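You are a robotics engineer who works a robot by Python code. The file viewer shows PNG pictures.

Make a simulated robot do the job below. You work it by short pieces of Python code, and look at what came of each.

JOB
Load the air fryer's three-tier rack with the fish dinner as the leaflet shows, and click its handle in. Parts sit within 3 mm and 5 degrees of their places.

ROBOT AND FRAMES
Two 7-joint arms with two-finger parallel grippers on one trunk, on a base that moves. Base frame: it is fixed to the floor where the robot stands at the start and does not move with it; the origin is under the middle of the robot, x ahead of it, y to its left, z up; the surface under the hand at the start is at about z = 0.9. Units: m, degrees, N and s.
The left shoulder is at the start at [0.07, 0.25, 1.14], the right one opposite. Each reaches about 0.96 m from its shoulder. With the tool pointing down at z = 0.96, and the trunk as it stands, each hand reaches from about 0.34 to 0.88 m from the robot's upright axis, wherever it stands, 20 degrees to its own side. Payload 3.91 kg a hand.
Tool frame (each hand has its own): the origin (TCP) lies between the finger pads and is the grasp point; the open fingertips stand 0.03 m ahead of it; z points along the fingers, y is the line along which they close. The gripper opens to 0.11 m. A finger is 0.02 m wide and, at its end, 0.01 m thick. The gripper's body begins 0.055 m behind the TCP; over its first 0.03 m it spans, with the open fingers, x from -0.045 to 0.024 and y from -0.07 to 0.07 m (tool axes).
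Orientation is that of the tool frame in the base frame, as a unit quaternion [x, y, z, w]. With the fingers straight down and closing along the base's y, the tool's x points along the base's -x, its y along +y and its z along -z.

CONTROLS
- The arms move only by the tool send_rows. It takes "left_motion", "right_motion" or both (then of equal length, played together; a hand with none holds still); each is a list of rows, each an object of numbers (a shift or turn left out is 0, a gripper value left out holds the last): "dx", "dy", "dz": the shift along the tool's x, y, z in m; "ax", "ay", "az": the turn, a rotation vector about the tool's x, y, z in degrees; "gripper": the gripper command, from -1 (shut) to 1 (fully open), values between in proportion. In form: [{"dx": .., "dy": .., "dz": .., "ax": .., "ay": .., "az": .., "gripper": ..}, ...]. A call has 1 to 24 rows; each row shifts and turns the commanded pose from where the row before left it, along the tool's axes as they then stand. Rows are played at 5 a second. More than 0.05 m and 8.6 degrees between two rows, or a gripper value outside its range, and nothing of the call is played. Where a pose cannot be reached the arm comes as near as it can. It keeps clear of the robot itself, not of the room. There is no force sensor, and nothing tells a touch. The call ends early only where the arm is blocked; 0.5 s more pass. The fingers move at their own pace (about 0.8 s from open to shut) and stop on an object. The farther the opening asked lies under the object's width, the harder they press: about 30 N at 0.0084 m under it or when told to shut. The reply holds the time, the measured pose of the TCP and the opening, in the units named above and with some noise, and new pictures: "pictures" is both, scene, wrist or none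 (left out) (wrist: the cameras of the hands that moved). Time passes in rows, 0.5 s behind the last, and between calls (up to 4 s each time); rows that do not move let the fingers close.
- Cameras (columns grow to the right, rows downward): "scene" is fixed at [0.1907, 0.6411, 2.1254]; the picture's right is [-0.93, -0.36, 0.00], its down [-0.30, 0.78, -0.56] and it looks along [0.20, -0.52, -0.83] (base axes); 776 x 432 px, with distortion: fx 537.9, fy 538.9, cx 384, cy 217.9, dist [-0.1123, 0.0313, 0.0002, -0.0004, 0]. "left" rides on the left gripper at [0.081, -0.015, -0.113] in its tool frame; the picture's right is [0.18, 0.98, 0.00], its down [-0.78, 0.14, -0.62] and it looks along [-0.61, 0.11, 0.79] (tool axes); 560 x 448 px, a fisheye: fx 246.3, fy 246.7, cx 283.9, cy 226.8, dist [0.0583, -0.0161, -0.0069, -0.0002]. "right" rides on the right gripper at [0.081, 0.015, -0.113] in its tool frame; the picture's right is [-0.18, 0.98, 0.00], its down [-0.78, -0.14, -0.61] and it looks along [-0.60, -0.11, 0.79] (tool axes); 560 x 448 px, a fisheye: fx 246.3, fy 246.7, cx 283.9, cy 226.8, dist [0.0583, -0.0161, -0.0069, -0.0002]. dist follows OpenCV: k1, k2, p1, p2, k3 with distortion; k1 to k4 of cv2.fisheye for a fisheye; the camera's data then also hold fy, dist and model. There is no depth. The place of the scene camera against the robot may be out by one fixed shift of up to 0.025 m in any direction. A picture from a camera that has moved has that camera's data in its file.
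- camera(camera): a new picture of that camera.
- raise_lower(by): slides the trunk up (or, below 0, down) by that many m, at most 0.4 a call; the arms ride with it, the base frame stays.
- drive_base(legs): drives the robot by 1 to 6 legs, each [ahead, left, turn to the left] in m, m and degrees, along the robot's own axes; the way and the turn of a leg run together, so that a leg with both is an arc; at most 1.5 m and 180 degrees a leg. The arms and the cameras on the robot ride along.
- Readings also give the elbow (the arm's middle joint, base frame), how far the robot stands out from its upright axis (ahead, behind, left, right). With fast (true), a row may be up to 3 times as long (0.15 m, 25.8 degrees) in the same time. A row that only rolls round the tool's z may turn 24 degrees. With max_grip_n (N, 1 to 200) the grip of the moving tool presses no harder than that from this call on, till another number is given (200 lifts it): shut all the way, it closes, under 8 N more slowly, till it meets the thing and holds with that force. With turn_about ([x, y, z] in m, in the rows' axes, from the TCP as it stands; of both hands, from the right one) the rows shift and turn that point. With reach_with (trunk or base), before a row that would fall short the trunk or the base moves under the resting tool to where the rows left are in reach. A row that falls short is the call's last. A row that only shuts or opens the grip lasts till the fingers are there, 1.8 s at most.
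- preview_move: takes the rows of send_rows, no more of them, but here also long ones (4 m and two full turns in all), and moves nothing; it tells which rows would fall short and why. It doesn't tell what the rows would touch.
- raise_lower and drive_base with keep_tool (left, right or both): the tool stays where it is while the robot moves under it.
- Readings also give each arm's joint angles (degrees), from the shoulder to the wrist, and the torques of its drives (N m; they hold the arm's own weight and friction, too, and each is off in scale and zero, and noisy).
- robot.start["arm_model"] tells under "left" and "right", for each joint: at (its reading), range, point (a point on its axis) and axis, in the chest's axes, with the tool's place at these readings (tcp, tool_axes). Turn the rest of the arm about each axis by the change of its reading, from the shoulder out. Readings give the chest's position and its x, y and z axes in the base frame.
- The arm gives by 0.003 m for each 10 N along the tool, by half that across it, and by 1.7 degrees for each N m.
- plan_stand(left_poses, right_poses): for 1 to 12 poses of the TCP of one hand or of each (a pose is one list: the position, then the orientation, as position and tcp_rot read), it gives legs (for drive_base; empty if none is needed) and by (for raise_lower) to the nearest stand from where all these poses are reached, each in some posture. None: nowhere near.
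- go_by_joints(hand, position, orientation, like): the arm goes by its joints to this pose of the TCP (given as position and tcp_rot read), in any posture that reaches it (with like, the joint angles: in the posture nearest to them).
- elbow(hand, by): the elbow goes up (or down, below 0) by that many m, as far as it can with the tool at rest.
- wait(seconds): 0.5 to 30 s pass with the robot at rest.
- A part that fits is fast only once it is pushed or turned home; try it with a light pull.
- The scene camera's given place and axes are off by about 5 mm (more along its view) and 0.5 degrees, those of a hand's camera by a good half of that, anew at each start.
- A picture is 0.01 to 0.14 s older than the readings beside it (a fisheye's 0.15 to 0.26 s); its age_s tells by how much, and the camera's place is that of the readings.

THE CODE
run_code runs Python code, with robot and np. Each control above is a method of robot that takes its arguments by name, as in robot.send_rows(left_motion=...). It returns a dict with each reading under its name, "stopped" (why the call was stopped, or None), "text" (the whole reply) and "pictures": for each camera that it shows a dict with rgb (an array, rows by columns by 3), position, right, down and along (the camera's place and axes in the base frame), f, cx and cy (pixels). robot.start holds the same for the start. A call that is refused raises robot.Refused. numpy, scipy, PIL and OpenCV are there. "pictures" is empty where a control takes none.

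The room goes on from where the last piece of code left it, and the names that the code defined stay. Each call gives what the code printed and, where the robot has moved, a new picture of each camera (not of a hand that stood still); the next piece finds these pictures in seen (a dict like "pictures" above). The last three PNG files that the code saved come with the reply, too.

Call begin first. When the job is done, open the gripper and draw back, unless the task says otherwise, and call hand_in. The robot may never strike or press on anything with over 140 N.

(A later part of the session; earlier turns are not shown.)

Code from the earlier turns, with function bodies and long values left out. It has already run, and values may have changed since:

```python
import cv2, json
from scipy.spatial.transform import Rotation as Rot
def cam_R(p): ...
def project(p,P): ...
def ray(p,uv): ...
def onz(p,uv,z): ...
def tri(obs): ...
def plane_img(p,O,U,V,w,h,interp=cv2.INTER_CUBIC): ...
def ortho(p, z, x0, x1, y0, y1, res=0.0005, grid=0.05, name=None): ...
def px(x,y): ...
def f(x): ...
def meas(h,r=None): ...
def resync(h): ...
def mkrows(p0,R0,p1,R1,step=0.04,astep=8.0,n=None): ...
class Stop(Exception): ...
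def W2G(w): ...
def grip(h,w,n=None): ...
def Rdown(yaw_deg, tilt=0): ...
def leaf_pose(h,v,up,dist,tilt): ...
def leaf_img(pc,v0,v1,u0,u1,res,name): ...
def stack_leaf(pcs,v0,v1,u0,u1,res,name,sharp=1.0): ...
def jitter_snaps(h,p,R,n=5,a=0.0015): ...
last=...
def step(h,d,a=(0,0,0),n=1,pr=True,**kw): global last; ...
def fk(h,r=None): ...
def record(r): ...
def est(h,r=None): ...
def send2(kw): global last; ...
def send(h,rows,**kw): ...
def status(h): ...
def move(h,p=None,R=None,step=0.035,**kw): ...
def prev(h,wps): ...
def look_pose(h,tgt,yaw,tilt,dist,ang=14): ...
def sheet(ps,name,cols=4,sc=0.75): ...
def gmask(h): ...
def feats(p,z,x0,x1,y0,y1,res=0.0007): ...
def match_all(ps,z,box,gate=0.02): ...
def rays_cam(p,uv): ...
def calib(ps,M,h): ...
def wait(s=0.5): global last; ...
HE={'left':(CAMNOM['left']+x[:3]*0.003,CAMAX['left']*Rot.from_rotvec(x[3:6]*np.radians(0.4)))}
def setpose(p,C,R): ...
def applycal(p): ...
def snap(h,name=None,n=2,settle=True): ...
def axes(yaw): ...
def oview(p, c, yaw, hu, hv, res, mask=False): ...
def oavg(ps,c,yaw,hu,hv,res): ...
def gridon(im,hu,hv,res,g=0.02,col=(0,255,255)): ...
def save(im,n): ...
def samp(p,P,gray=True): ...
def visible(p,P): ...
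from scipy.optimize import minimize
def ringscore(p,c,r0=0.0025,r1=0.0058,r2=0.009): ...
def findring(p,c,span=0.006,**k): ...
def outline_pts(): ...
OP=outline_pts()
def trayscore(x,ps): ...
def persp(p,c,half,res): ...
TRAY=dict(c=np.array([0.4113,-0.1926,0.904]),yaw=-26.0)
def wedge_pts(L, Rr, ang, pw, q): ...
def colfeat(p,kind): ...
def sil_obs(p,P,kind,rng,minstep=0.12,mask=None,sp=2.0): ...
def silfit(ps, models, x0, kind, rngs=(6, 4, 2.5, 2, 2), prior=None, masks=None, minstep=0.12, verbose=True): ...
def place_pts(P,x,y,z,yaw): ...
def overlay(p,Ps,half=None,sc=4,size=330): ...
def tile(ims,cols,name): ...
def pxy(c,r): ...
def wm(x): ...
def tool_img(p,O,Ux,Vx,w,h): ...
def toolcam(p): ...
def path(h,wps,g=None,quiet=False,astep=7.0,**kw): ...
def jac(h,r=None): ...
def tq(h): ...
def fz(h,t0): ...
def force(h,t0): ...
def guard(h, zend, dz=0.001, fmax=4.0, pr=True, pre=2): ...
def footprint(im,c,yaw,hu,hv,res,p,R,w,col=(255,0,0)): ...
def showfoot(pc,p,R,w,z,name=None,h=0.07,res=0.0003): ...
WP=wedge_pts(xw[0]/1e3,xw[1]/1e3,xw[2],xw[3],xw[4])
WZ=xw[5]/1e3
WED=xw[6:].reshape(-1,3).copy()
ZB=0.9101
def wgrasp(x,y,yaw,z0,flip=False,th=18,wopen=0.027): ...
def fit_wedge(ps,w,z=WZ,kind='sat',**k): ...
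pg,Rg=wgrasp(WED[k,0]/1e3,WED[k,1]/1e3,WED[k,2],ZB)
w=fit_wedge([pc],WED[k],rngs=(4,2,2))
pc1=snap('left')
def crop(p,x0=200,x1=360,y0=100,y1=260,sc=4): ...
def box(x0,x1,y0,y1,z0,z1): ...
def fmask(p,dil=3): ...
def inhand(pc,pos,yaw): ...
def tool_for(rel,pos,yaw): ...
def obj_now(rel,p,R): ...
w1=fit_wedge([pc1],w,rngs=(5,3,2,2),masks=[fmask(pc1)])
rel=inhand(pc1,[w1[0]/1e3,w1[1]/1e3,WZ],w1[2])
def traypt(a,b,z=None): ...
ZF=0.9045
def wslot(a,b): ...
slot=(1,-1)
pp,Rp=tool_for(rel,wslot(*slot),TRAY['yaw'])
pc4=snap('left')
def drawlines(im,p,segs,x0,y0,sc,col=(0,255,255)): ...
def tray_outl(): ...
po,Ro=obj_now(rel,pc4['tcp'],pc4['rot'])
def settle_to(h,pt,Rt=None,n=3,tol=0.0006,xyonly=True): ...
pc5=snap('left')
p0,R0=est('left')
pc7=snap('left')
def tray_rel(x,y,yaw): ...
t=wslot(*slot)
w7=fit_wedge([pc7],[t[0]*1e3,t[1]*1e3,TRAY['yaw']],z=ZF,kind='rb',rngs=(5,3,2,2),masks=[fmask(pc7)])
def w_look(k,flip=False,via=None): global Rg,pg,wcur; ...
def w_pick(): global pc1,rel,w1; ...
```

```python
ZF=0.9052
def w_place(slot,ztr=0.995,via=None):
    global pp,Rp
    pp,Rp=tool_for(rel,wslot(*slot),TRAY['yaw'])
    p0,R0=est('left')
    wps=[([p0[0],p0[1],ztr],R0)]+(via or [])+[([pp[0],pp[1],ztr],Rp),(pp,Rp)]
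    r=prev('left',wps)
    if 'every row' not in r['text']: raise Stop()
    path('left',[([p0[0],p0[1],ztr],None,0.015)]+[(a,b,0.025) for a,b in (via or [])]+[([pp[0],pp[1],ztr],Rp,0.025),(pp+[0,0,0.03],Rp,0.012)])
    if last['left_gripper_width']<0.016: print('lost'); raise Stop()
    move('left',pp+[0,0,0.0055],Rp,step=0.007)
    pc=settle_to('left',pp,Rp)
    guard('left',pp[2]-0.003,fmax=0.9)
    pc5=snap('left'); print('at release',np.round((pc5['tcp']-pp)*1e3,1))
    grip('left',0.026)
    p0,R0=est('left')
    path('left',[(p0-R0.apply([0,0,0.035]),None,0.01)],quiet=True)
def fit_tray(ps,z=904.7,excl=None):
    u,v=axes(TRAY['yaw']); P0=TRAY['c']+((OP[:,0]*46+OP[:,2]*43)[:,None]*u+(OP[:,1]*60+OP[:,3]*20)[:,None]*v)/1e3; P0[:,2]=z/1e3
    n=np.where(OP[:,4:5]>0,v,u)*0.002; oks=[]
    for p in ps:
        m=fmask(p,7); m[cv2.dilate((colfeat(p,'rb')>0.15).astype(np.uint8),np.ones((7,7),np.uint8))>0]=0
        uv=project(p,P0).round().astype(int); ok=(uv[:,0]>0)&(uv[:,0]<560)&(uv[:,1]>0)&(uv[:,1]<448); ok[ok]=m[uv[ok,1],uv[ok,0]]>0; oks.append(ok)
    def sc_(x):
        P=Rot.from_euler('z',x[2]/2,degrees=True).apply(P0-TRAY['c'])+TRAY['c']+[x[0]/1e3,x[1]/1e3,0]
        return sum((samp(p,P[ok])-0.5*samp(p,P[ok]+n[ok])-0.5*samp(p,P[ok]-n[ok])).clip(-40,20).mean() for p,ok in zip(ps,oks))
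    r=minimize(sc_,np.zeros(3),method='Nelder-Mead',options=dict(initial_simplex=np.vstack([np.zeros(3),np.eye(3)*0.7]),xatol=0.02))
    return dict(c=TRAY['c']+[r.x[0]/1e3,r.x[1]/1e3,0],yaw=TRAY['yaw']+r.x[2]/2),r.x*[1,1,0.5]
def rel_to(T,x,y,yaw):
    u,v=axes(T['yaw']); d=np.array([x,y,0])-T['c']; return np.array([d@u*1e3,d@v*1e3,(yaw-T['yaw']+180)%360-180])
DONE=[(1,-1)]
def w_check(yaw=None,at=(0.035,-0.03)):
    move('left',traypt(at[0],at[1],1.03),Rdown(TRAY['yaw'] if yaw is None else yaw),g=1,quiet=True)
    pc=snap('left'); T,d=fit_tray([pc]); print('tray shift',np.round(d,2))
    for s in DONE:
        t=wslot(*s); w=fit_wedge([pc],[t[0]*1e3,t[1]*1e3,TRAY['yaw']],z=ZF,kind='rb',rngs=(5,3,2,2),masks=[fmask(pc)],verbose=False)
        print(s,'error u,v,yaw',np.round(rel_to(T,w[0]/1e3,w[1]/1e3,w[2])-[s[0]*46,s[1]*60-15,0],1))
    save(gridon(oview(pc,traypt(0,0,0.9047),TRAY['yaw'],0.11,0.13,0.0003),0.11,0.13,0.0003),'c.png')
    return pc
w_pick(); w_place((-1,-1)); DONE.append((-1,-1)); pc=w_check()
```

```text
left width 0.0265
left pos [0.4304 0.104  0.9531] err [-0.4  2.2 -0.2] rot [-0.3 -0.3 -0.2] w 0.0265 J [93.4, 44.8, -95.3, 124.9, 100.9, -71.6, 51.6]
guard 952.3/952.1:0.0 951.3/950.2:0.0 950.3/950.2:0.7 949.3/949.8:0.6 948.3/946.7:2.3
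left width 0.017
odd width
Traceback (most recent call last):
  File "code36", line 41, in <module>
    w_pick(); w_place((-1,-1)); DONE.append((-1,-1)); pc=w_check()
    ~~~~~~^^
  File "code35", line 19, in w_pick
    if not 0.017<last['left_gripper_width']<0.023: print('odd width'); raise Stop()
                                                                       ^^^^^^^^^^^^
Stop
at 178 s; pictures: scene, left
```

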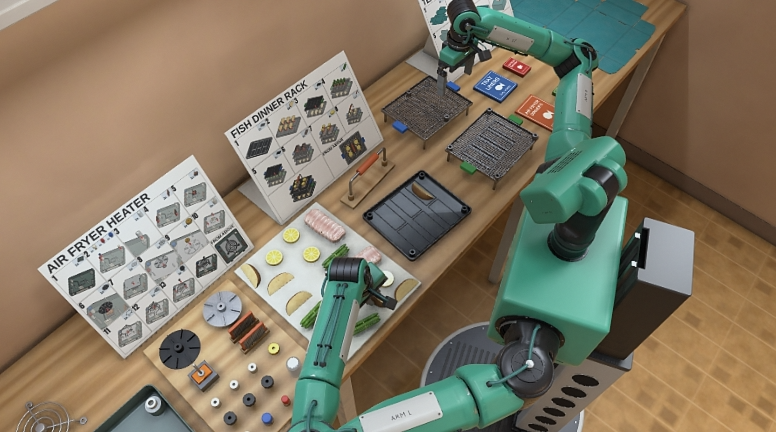

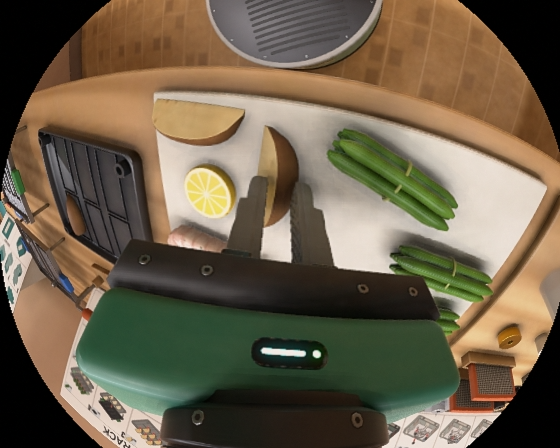

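```python
print(pc1['tcp']-pg, pg)
grip('left',0.027)
step('left',[0,0,0.004],pr=False)
def touch_down(h,zexp,fmax=4.0,extra=0.0035,back=True,dz=0.001):
    f=guard(h,zexp-extra,fmax=fmax,dz=dz)
    if back and f>2: step(h,[0,0,(f-1.0)*0.00028],pr=False)
    return f
settle_to('left',pg,Rg,n=2,tol=0.001)
touch_down('left',pg[2]); print(snap('left')['tcp']-pg)
grip('left',0,6); pc1=snap('left'); print(pc1['tcp']-pg)
```

```text
[0.00022384 0.00081543 0.0022695 ] [0.4307658  0.10176106 0.94629359]
left width 0.0266
guard 950.3/950.3:0.0 949.3/949.8:0.0 948.3/948.6:0.1 947.3/947.1:0.4 946.3/946.9:0.3 945.3/946.3:0.8 944.3/946.3:1.1 943.3/946.3:3.5
[-5.04284251e-04  1.84611976e-04 -8.37200575e-05]
left width 0.0202
[ 0.00018155 -0.00040129 -0.0003579 ]
at 186 s; pictures: scene, left
```

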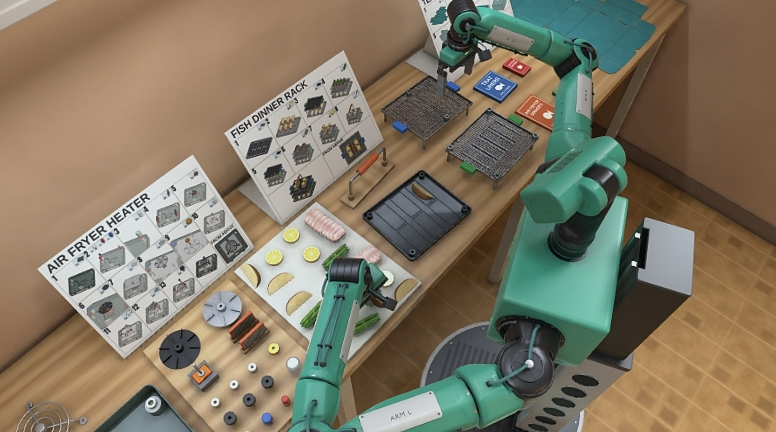

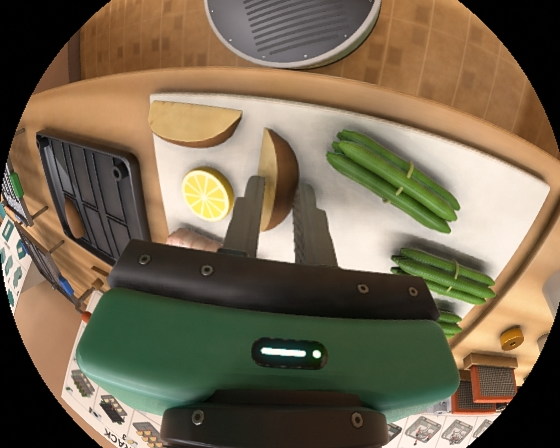

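```python
def guard(h,zend,dz=0.001,fmax=4.0,pr=True,pre=2,zok=None):
    z=est(h)[0][2]; t0=None; i=0; log=[]; f=0
    while z>zend+1e-5:
        d=min(dz,z-zend); step(h,[0,0,-d],pr=False); z-=d; i+=1
        if i<=pre: t0=tq(h); f=0
        else: f=fz(h,t0)
        ze=est(h)[0][2]; log.append('%.1f/%.1f:%.1f'%(z*1e3,ze*1e3,f))
        if f>max(fmax,4.0) or (f>fmax and (zok is None or ze<zok)) or ze-z>0.0032: break
    if pr: print('guard',' '.join(log))
    return f
def w_lift():
    global rel,w1
    if not 0.018<last['left_gripper_width']<0.023: print('odd width'); raise Stop()
    w1=fit_wedge([pc1],wcur,rngs=(5,3,2,2),masks=[fmask(pc1)]); print(w1)
    rel=inhand(pc1,[w1[0]/1e3,w1[1]/1e3,WZ],w1[2]); print(rel[0],rel[1].as_euler('xyz',degrees=True))
    step('left',[0,0,0.012],n=3,pr=False); pc2=snap('left'); print(last['left_gripper_width'])
    po,Ro=obj_now(rel,pc2['tcp'],pc2['rot'])
    tile([overlay(pc1,[place_pts(WP,w1[0]/1e3,w1[1]/1e3,WZ,w1[2])],size=400),overlay(pc2,[Ro.apply(WP)+po],size=400)],2,'b.png')
    if last['left_gripper_width']<0.016: raise Stop()
def w_pick():
    global pc1
    grip('left',0.027,200)
    path('left',[(pg-Rg.apply([0,0,0.03]),Rg,0.012),(pg+[0,0,0.006],Rg,0.008)])
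    settle_to('left',pg,Rg,n=2,tol=0.001)
    guard('left',pg[2]-0.002,fmax=1.5,zok=pg[2]+0.0003)
    if est('left')[0][2]>pg[2]+0.0012: print('high'); raise Stop()
    grip('left',0,6); pc1=snap('left')
    w_lift()
def w_place(slot,ztr=0.995,via=None):
    global pp,Rp
    pp,Rp=tool_for(rel,wslot(*slot),TRAY['yaw'])
    p0,R0=est('left')
    wps=[([p0[0],p0[1],ztr],R0)]+(via or [])+[([pp[0],pp[1],ztr],Rp),(pp,Rp)]
    r=prev('left',wps)
    if 'every row' not in r['text']: raise Stop()
    path('left',[([p0[0],p0[1],ztr],None,0.015)]+[(a,b,0.025) for a,b in (via or [])]+[([pp[0],pp[1],ztr],Rp,0.025),(pp+[0,0,0.03],Rp,0.012)])
    if last['left_gripper_width']<0.016: print('lost'); raise Stop()
    move('left',pp+[0,0,0.0055],Rp,step=0.007)
    pc=settle_to('left',pp,Rp)
    guard('left',pp[2]-0.002,fmax=0.9,zok=pp[2]+0.0012)
    pc5=snap('left'); print('at release',np.round((pc5['tcp']-pp)*1e3,1))
    if pc5['tcp'][2]-pp[2]>0.003: raise Stop()
    grip('left',0.026)
    p0,R0=est('left')
    path('left',[(p0-R0.apply([0,0,0.035]),None,0.01)],quiet=True)
w_lift(); w_place((-1,-1)); DONE.append((-1,-1)); pc=w_check(at=(0.01,-0.03))
```

```text
n 74 med px 0.18
[418.80299482  75.19673668 -26.50679139]
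[-0.00067307 -0.01665188  0.04209915] [-1.62013162e+02 -1.43397768e-02 -1.79568809e+02]
0.0202
every row is in reach
left pos [ 0.3489 -0.2131  0.9713] err [-0.1  0.4  1.2] rot [-0.3  0.3 -0.2] w 0.0202 J [97.5, -4.4, -94.6, 103.9, 98.9, -65.0, 81.2]
left pos [ 0.3493 -0.2137  0.9458] err [ 0.3 -0.1  0.2] rot [ 0.   0.  -0.1] w 0.0202 J [95.7, -4.8, -96.9, 103.8, 96.2, -63.6, 81.7]
guard 945.0/945.4:0.0 944.0/944.4:0.0 943.0/943.0:0.0 942.0/941.5:0.3 941.0/940.8:-0.9 940.0/940.8:1.0
at release [-0.6 -0.3  0.6]
left width 0.0263
tray shift [-0.13 -0.52  0.14]
(1, -1) error u,v,yaw [-0.2  0.1  0.6]
(-1, -1) error u,v,yaw [-0.2  0.5  0.6]
at 201 s; pictures: scene, left, b.png, c.png
```

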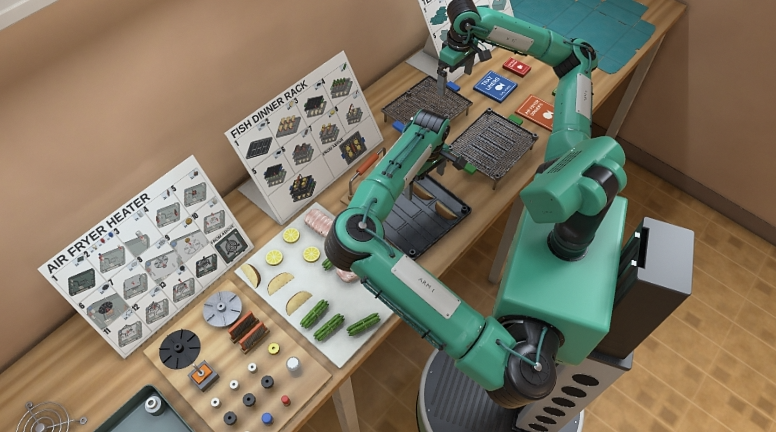

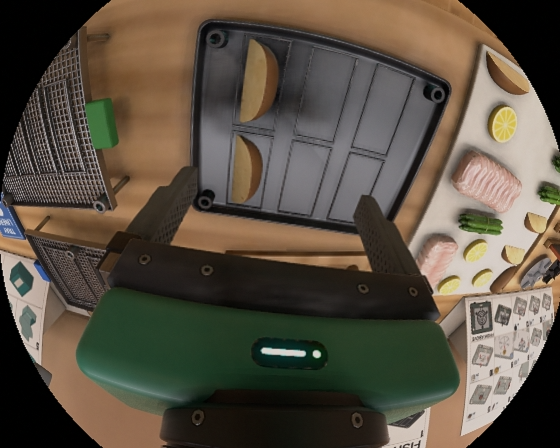

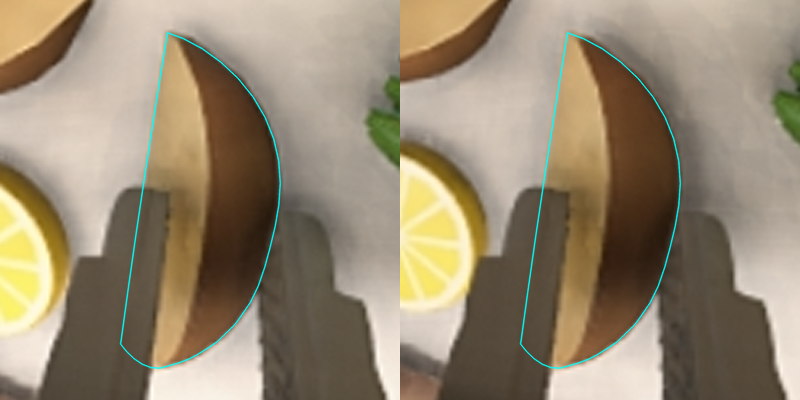

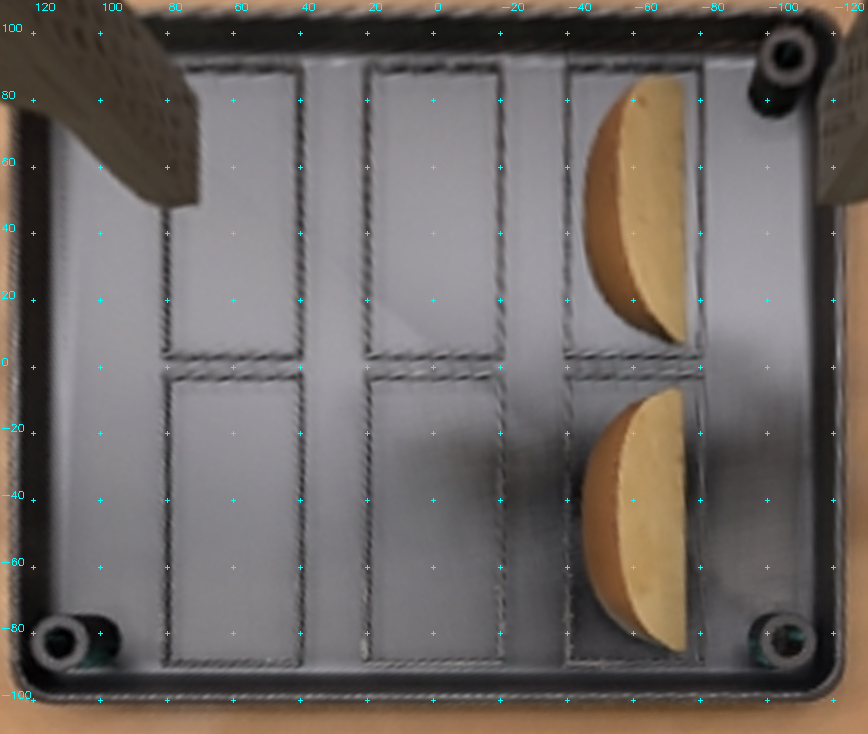

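```python
w=WED[2]; pg,Rg=wgrasp(w[0]/1e3,w[1]/1e3,w[2],ZB)
r=prev('left',[([pg[0],pg[1],1.03],Rg),(pg,Rg)])
if 'every row' in r['text']: w_look(2)
```

```text
every row is in reach
left pos [0.3996 0.0266 1.0049] err [1.7 0.4 1.5] rot [ 0.1  0.3 -0.2] w 0.1100 J [92.1, 20.9, -85.4, 113.9, 111.1, -100.2, -18.5]
n 100 med px 0.13
[ 354.12697692   44.65655559 -113.49347335] [ 353.82226855   45.45883718 -113.63807508]
at 205 s; pictures: scene, left, a.png
```

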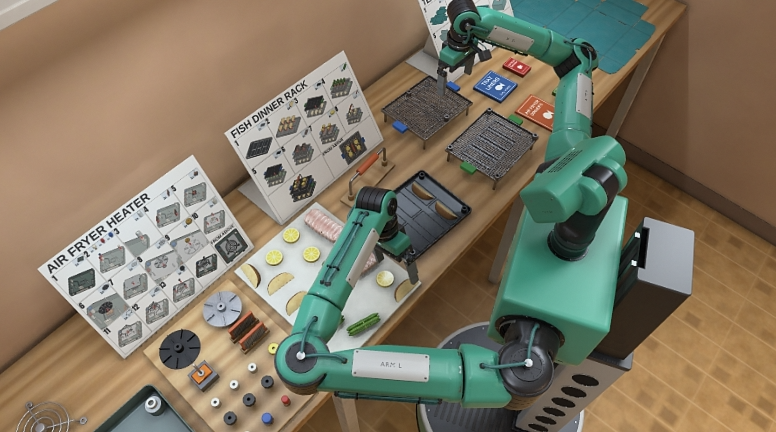

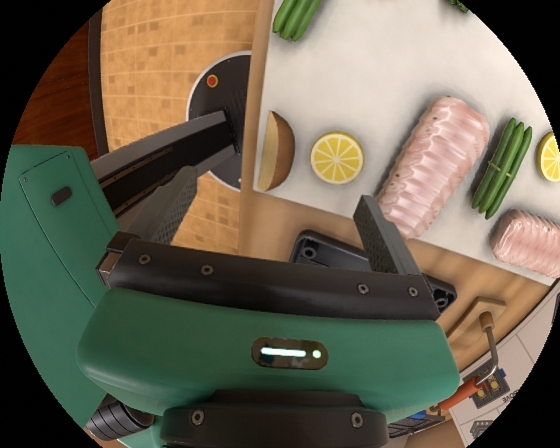

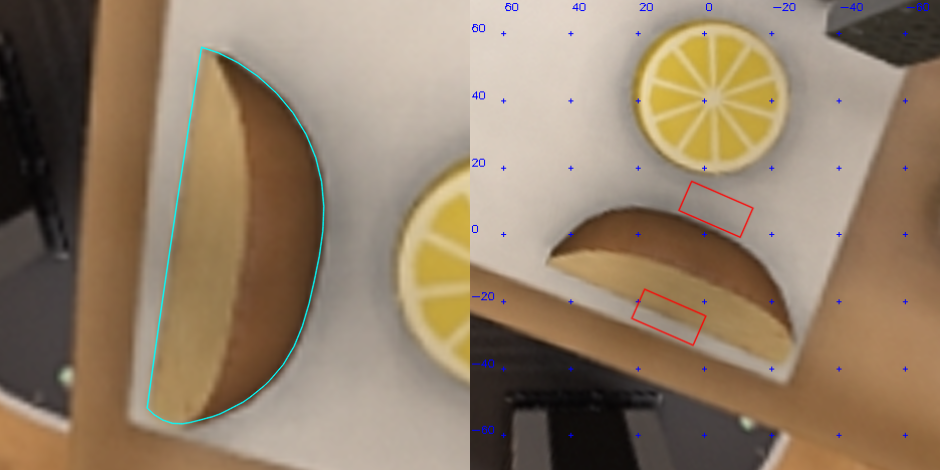

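```python
def w_pick(wo=0.027):
    global pc1
    grip('left',wo,200)
    path('left',[(pg-Rg.apply([0,0,0.03]),Rg,0.012),(pg+[0,0,0.012],Rg,0.008)])
    move('left',pg+[0,0,0.006],Rg,step=0.004,quiet=True)
    settle_to('left',pg,Rg,n=2,tol=0.001)
    guard('left',pg[2]-0.002,fmax=1.5,zok=pg[2]+0.0003)
    if est('left')[0][2]>pg[2]+0.0012: print('high'); raise Stop()
    grip('left',0,6); pc1=snap('left')
    w_lift()
pg,Rg=wgrasp(wcur[0]/1e3,wcur[1]/1e3,wcur[2],ZB,wopen=0.025); pg=pg+axes(wcur[2])[0]*0.003
w_pick(0.025); w_place((-1,0)); DONE.append((-1,0)); pc=w_check(at=(0.01,-0.01))
```

```text
left width 0.025
left pos [0.3803 0.0304 0.9572] err [ 0.4 -0.1 -0.8] rot [ 0.   0.2 -0.1] w 0.0250 J [88.9, 21.7, -89.0, 117.7, 106.5, -96.2, -16.7]
guard 951.3/951.3:0.0 950.3/950.7:0.0 949.3/949.4:0.1 948.3/948.1:0.1 947.3/946.5:0.0 946.3/946.2:0.2 945.3/945.2:-0.1 944.3/945.1:1.9
left width 0.0204
n 80 med px 0.13
[ 354.34477766   45.20876356 -113.96597632]
[ 0.00242859 -0.01663429  0.04195852] [-161.86817691    0.31114864 -179.78492138]
0.0204
every row is in reach
left pos [ 0.3777 -0.161   0.9707] err [-0.7  0.2  0.8] rot [-0.4  0.4  0.2] w 0.0204 J [95.8, 4.2, -93.5, 107.9, 99.2, -67.2, 76.4]
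left pos [ 0.3779 -0.1612  0.9464] err [-0.5 -0.1  1. ] rot [ 0.   0.1 -0. ] w 0.0204 J [94.0, 3.8, -95.6, 107.8, 96.4, -65.9, 76.8]
guard 945.4/944.7:0.0 944.4/943.9:0.0 943.4/942.2:-0.4 942.4/940.6:-0.1 941.4/940.5:1.7
at release [0.4 0.6 0.9]
left width 0.0258
tray shift [ 0.2  -0.6   0.01]
(1, -1) error u,v,yaw [0.  0.1 0.6]
(-1, -1) error u,v,yaw [0.1 0.6 0.6]
(-1, 0) error u,v,yaw [0.6 0.8 0.3]
at 231 s; pictures: scene, left, b.png, c.png
```

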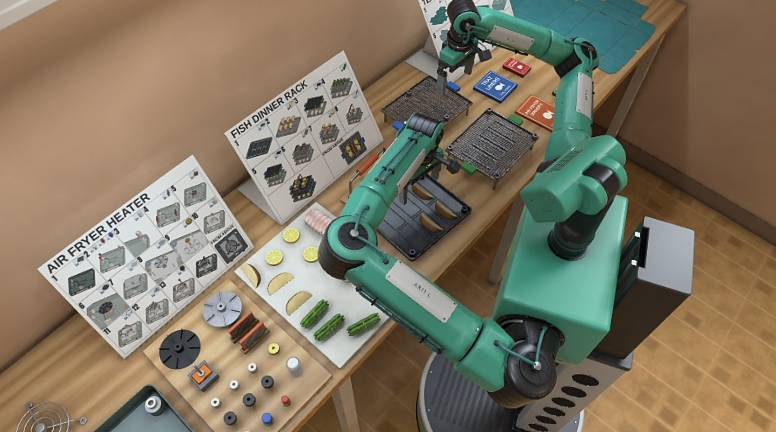

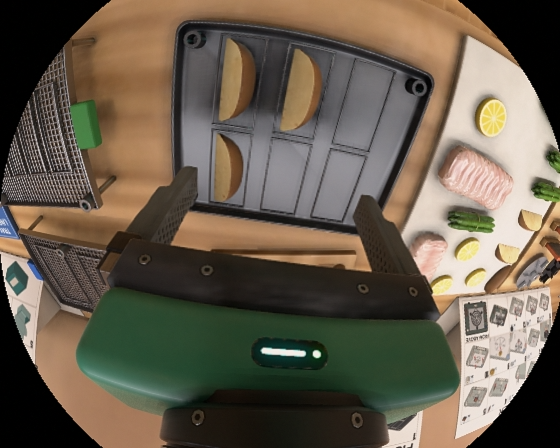

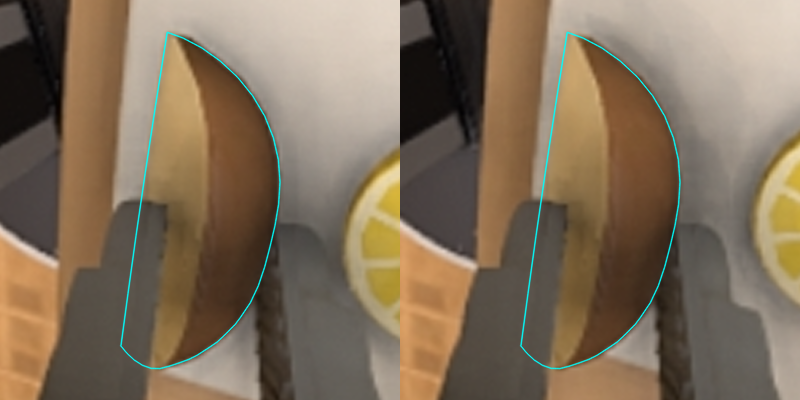

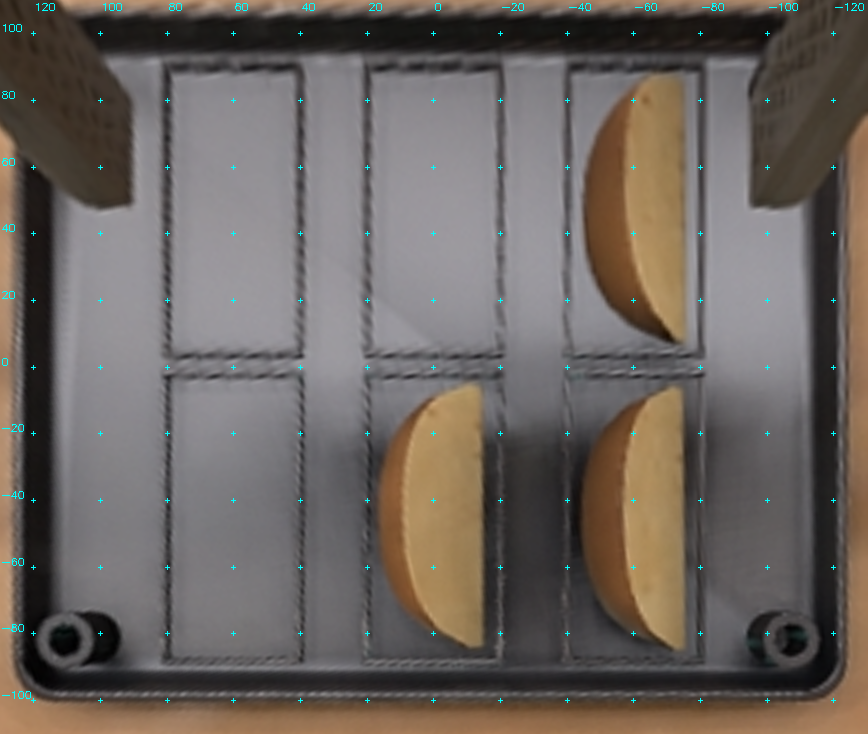

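```python
TRAY['c']=TRAY['c']+[0,-0.0005,0]
w=WED[3]; pg,Rg=wgrasp(w[0]/1e3,w[1]/1e3,w[2],ZB)
r=prev('left',[([pg[0],pg[1],1.03],Rg),(pg,Rg)])
if 'every row' in r['text']: w_look(3,via=[([0.46,0.0,1.04],Rdown(-60))])
```

```text
every row is in reach
left pos [0.6344 0.1543 1.0052] err [-1.3 -0.   1.8] rot [ 0.3 -0.1  0. ] w 0.1095 J [100.0, 25.7, -99.2, 77.1, 107.9, -103.2, -61.4]
n 101 med px 0.25
[ 591.97429425  173.21916904 -112.80782179] [ 591.31224026  173.00240817 -112.81149829]
at 235 s; pictures: scene, left, a.png
```

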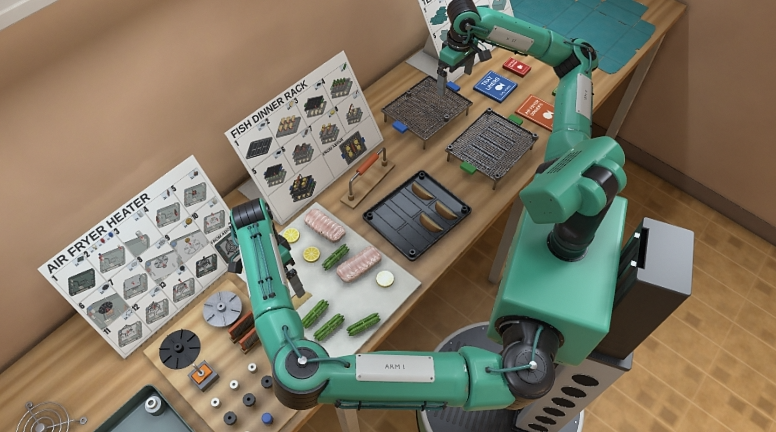

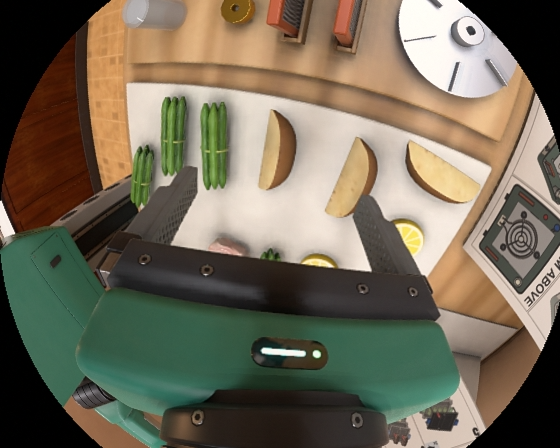

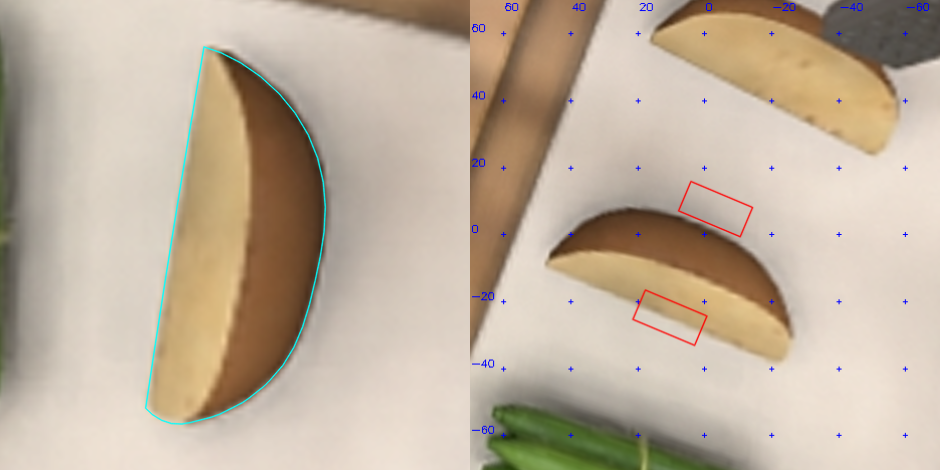

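```python
WED[5]=fit_wedge([snap('left')],WED[5],rngs=(6,4,2,2)); print(WED[5])
w_pick(); w_place((1,0),via=[([0.50,-0.03,0.995],Rdown(-70))]); DONE.append((1,0)); pc=w_check(at=(0.02,-0.01))
w=WED[4]; pg,Rg=wgrasp(w[0]/1e3,w[1]/1e3,w[2],ZB)
r=prev('left',[([pg[0],pg[1],1.03],Rg),(pg,Rg)])
if 'every row' in r['text']: w_look(4,via=[([0.48,0.0,1.04],Rdown(-60))])
```

```text
n 110 med px 0.11
[753.70883496 152.23733028 148.9737711 ]
left width 0.0266
left pos [0.6185 0.1608 0.9595] err [-0.4 -0.8  1.2] rot [-0.2 -0.2  0.2] w 0.0266 J [96.4, 28.2, -100.4, 82.0, 105.6, -98.7, -59.7]
guard 950.8/951.2:0.0 949.8/950.5:0.0 948.8/949.2:-0.0 947.8/947.2:-0.1 946.8/947.0:0.1 945.8/946.1:0.1 944.8/945.7:0.3 944.3/945.9:0.9
left width 0.0202
n 75 med px 0.22
[ 592.590451    172.27808634 -112.75564963]
[-0.00035302 -0.0167242   0.04189153] [-161.60205624    0.22539155 -179.82858575]
0.0199
every row is in reach
left pos [ 0.4566 -0.1976  0.9692] err [-2.   2.8 -0.5] rot [ 0.   0.  -0.5] w 0.0199 J [99.0, -0.8, -98.3, 91.3, 107.6, -64.9, 61.8]
left pos [ 0.4589 -0.2013  0.9457] err [ 0.3 -0.8  0.6] rot [-0.  -0.1 -0.1] w 0.0199 J [98.4, -1.6, -100.6, 90.5, 107.2, -62.7, 61.8]
guard 944.0/943.9:0.0 943.0/942.9:0.0 942.0/943.1:-0.2 941.0/942.1:-0.0 940.0/940.8:0.4 939.0/940.8:3.5
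at release [-0.  -0.3  1.9]
left width 0.0258
tray shift [-0.3   0.6   0.16]
(1, -1) error u,v,yaw [-0.1 -0.   0.6]
(-1, -1) error u,v,yaw [-0.   0.5  0.5]
(-1, 0) error u,v,yaw [0.8 0.8 0.2]
(1, 0) error u,v,yaw [ 0.8 -0.9  0.8]
every row is in reach
left pos [0.7028 0.1182 1.0029] err [ 2.2 -1.9 -0.5] rot [-0.  -0.1 -0.3] w 0.1094 J [97.1, 13.8, -97.9, 56.2, 103.7, -105.8, -74.7]
n 102 med px 0.14
[ 659.00142282  141.22369692 -116.85091939] [ 657.70043109  141.87095253 -116.87259762]
at 268 s; pictures: scene, left, b.png, c.png, a.png
```

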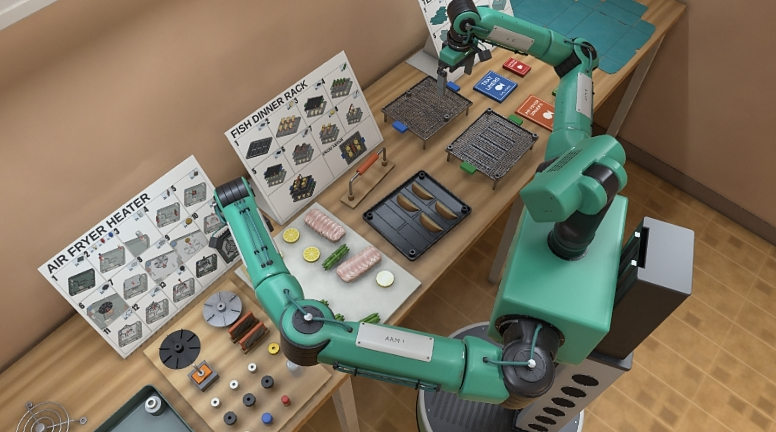

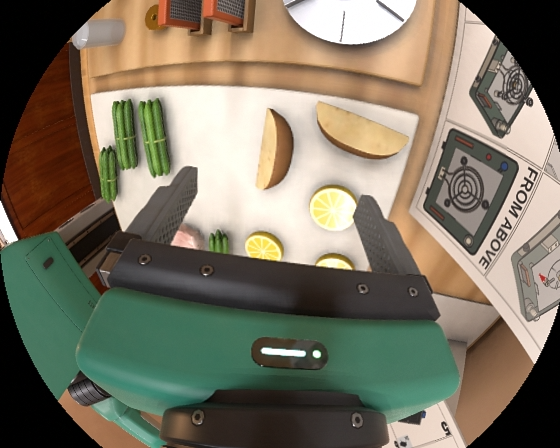

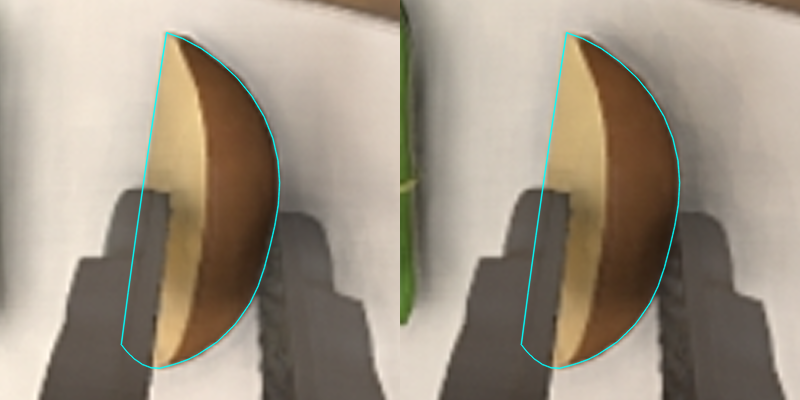

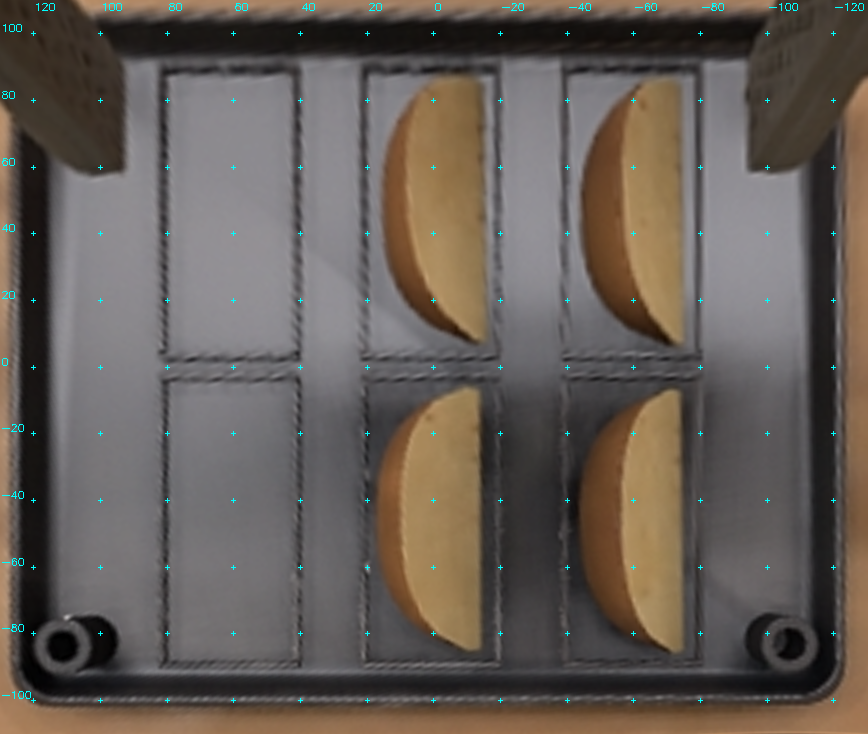

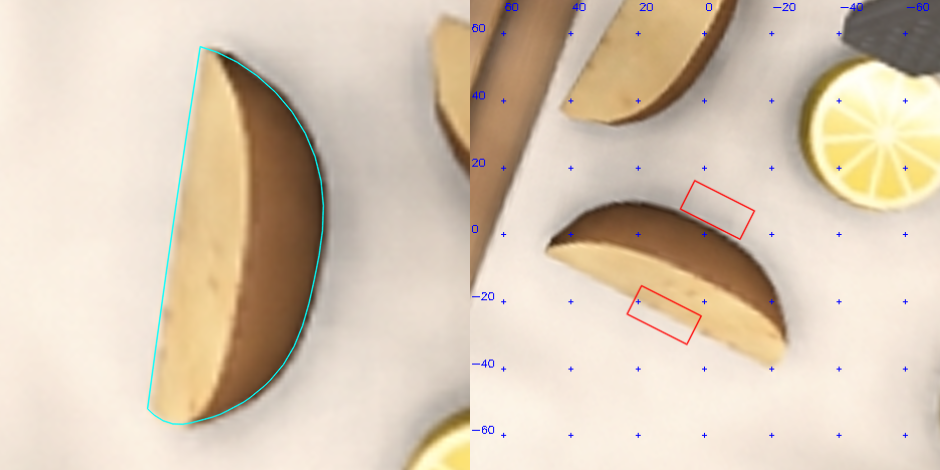

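```python
TRAY['c']=TRAY['c']+[0,0.0002,0]
WED[5]=fit_wedge([snap('left')],WED[5],rngs=(6,4,2,2)); print(WED[5])
w_pick(); w_place((1,1),via=[([0.53,0.0,0.995],Rdown(-70))]); DONE.append((1,1)); pc=w_check(at=(0.02,0.01))
w=WED[5]; pg,Rg=wgrasp(w[0]/1e3,w[1]/1e3,w[2],ZB,flip=True)
r=prev('left',[([pg[0],pg[1],1.03],Rg),(pg,Rg)])
if 'every row' in r['text']: w_look(5,flip=True,via=[([0.5,0.0,1.04],Rdown(-30))])
```

```text
n 124 med px 0.18
[754.56898042 151.51079756 149.11356619]
left width 0.0264
left pos [0.6851 0.1286 0.9566] err [ 0.4  0.4 -1.7] rot [ 0.  -0.3  0.1] w 0.0264 J [95.5, 17.4, -100.6, 63.3, 104.1, -101.1, -71.6]
guard 951.2/952.0:0.0 950.2/951.2:0.0 949.2/950.3:0.7 948.2/949.2:0.7 947.2/947.6:0.8 946.2/946.5:0.7 945.2/946.0:0.6 944.3/946.1:2.7
left width 0.0199
n 76 med px 0.19
[ 658.74756235  142.59516951 -117.53769173]
[ 0.00097375 -0.01667238  0.04197965] [-161.64282188   -0.31795188 -179.3415008 ]
0.0202
every row is in reach
left pos [ 0.4828 -0.1465  0.9687] err [-2.8  0.2 -1.1] rot [ 0.   0.2 -0.1] w 0.0202 J [98.2, 6.5, -97.9, 94.3, 107.1, -66.3, 58.8]
left pos [ 0.488  -0.1469  0.9461] err [ 2.4 -0.1  0.8] rot [ 0.1 -0.1  0. ] w 0.0202 J [96.4, 6.1, -99.2, 93.7, 105.0, -65.1, 58.6]
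guard 945.3/946.3:0.0 944.3/943.7:0.0 943.3/942.8:0.1 942.3/942.8:0.0 941.3/941.9:0.0 940.3/940.1:0.7 939.3/940.0:2.2
at release [-0.6  0.3  0.5]
left width 0.0261
tray shift [-0.63  0.33  0.21]
(1, -1) error u,v,yaw [ 0.3 -0.4 -0.5]
(-1, -1) error u,v,yaw [0.1 0.3 0.6]
(-1, 0) error u,v,yaw [0.9 0.9 0.2]
(1, 0) error u,v,yaw [ 0.9 -0.9  0.9]
(1, 1) error u,v,yaw [0.4 0.1 0.5]
every row is in reach
left pos [0.7296 0.1097 1.0023] err [-0.3 -0.5 -1.1] rot [-0.   0.1 -0.4] w 0.1098 J [105.4, 14.6, -110.8, 69.6, 93.2, -86.3, 21.5]
n 102 med px 0.16
[753.05225115 151.3785068  148.74525856] [754.56898042 151.51079756 149.11356619]
at 301 s; pictures: scene, left, b.png, c.png, a.png
```

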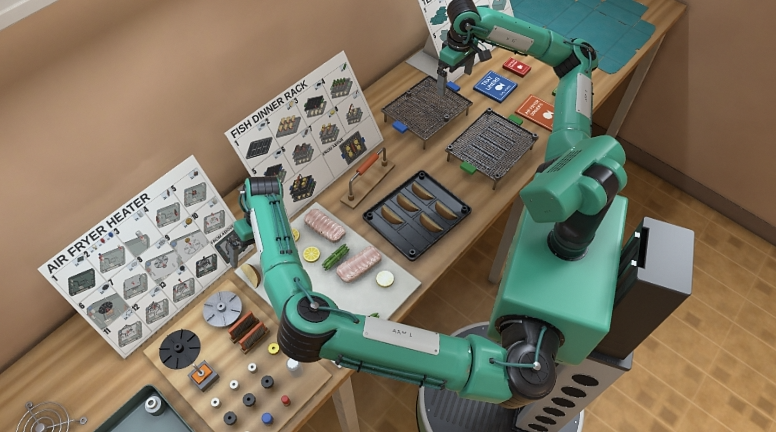

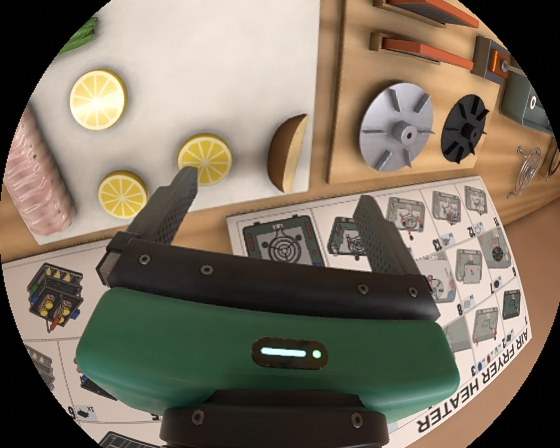

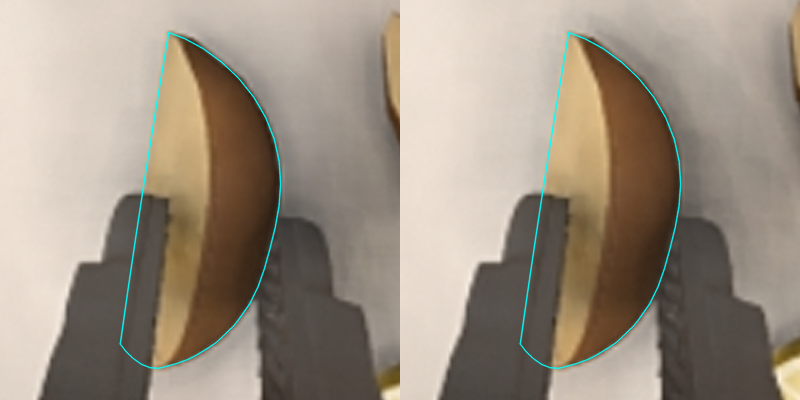

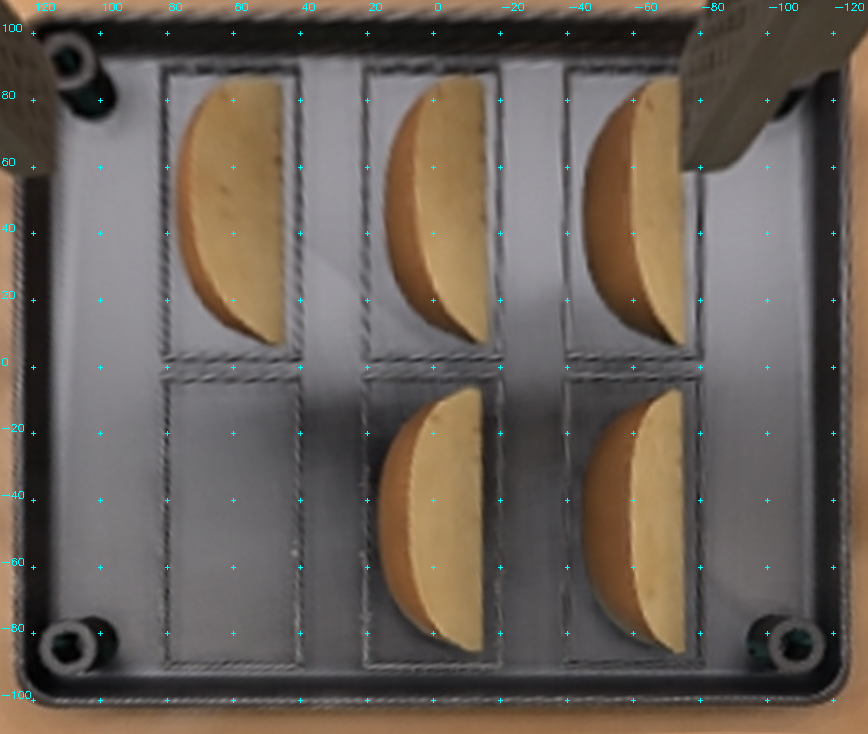

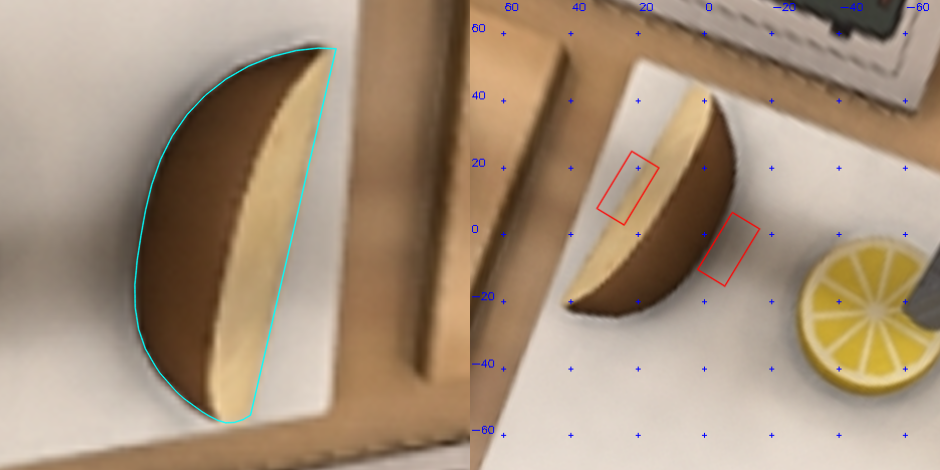

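```python
w_pick()
def Rz(a): return Rot.from_euler('z',a,degrees=True)
R0=est('left')[1]
w_place((-1,1),ztr=1.0,via=[([0.60,0.08,1.0],R0),([0.52,0.05,1.0],Rz(-60)*R0),([0.46,0.0,1.0],Rz(-120)*R0)]); DONE.append((-1,1))
p0,R0=est('left')
path('left',[([p0[0],p0[1],1.04],R0),([0.42,-0.13,1.04],Rdown(-200)),([0.42,-0.15,1.04],Rdown(-115))])
pc=w_check(at=(0.025,-0.01))
```

```text
left width 0.0274
left pos [0.7391 0.1262 0.9582] err [ 1.3  0.1 -0.1] rot [ 0.1 -0.2  0.1] w 0.0274 J [101.7, 15.7, -111.6, 69.3, 90.0, -83.2, 21.3]
guard 952.2/951.4:0.0 951.2/950.2:0.0 950.2/949.3:0.0 949.2/947.6:0.1 948.2/947.8:-0.1 947.2/946.0:-0.3 946.2/946.0:1.7
left width 0.0204
n 71 med px 0.2
[753.72279158 150.53855491 149.23123803]
[-0.00139298  0.016983    0.04251697] [-1.61697675e+02  1.28384353e-01 -3.72438494e-01]
0.0204
every row is in reach
left pos [ 0.4057 -0.1072  0.972 ] err [ 1.7 -0.7  1.8] rot [-0.3 -0.2  0.3] w 0.0204 J [97.7, 12.4, -95.8, 111.4, 101.3, -65.6, -109.5]
left pos [ 0.4027 -0.1069  0.9462] err [-1.3 -0.4  0.4] rot [0.3 0.2 0.1] w 0.0204 J [95.5, 11.8, -98.6, 111.4, 98.3, -63.8, -109.1]
guard 945.3/944.6:0.0 944.3/944.3:0.0 943.3/943.1:0.1 942.3/942.1:-0.1 941.3/941.0:-0.0 940.3/940.7:0.7 939.3/940.7:1.5
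at release [0.3 0.2 0.3]
left width 0.0256
left pos [ 0.419  -0.1506  1.039 ] err [-1.  -0.6 -1. ] rot [ 0. -0. -0.] w 0.0262 J [118.3, -3.2, -103.9, 98.5, 117.0, -72.1, -21.0]
tray shift [-0.39  0.37 -0.02]
(1, -1) error u,v,yaw [0.3 0.1 0.7]
(-1, -1) error u,v,yaw [0.6 0.5 0.6]
(-1, 0) error u,v,yaw [1.2 0.9 0.1]
(1, 0) error u,v,yaw [ 0.9 -0.8  0.9]
(1, 1) error u,v,yaw [0.4 0.1 0.6]
(-1, 1) error u,v,yaw [ 1.1  1.1 -0.3]
at 336 s; pictures: scene, left, b.png, c.png
```

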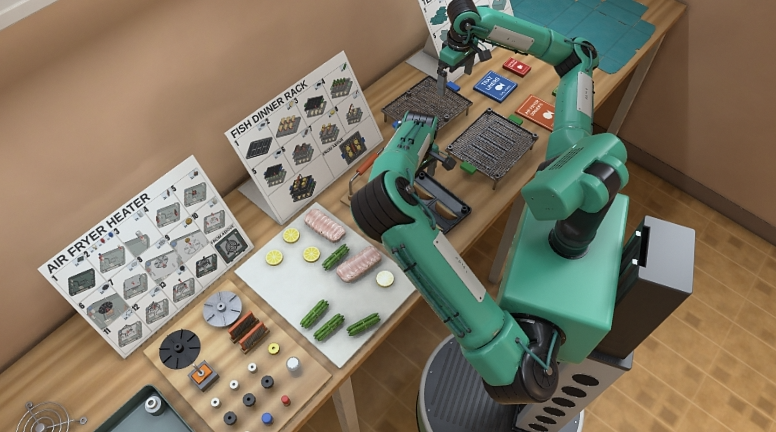

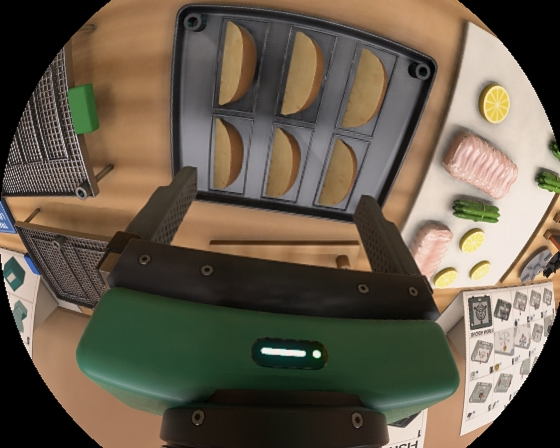

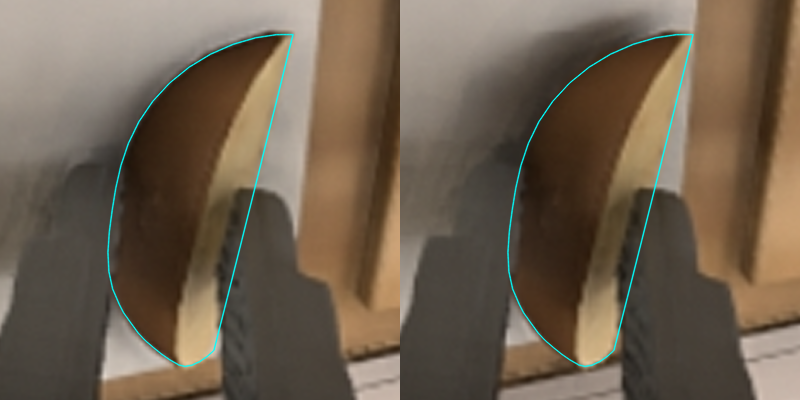

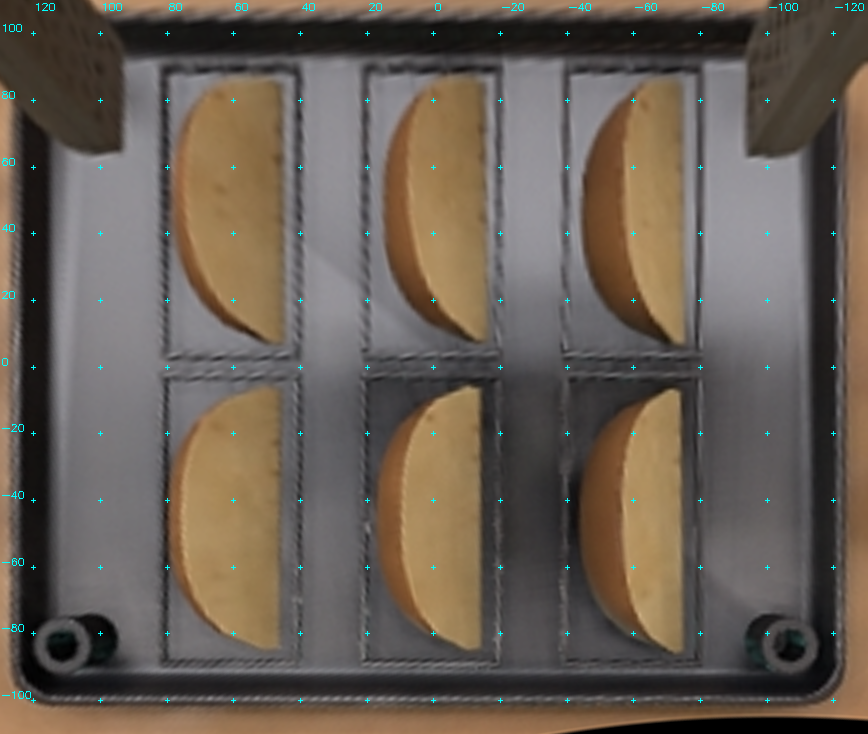

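```python
move('left',[0.47,0.12,1.12],Rdown(-10))
move('right',[0.47,-0.25,1.12],Rdown(0))
r=robot.drive_base(legs=[[0,0,-40]]); last=r; print(r['text'])
HIST={'left':[],'right':[]}; record(last)
```

```text
left pos [0.4696 0.1208 1.1187] err [-0.4  0.8 -1.3] rot [0.  0.  0.2] w 0.1097 J [141.0, 30.2, -124.7, 115.3, 128.7, -71.1, 55.0]
right pos [ 0.4683 -0.2512  1.1212] err [-1.7 -1.2  1.2] rot [-0.   0.   0.2] w 0.1099 J [123.9, 54.8, -102.7, 118.2, -65.9, 94.6, -118.1]
time_s: 343.8
left_position: [0.4383, -0.2078, 1.1192]
left_tcp_rot: [0.42, 0.907, -0.001, 0.0]
left_gripper_width: 0.1097
left_joint angles: [141.7, 30.3, -124.0, 114.9, 129.5, -72.2, 54.8]
left_joint torques: [18.19, 0.75, 6.19, -4.82, -0.16, -0.1, 0.15]
left_elbow: [0.5083, 0.1457, 1.4102]
right_position: [0.2017, -0.493, 1.1205]
right_tcp_rot: [0.339, 0.941, 0.0, -0.001]
right_gripper_width: 0.1099
right_joint angles: [123.9, 54.7, -102.7, 118.1, -65.9, 94.6, -118.1]
right_joint torques: [15.99, -6.27, 9.34, -4.89, 0.01, 0.21, 0.01]
right_elbow: [-0.1483, -0.6114, 1.2772]
trunk travel left (down, up): [-0.575, 0.365]
robot x, y, heading: [-0.0011, 0.0022, -39.8]
stands out: [0.522, 0.29, 0.518, 0.642]
chest position: [0.0024, -0.0045, 1.1405]
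chest axes: [[0.768, -0.6404, -0.0033], [0.6404, 0.7681, 0.0007], [0.0021, -0.0027, 1.0]]
at 344 s; pictures: scene, right, left
```

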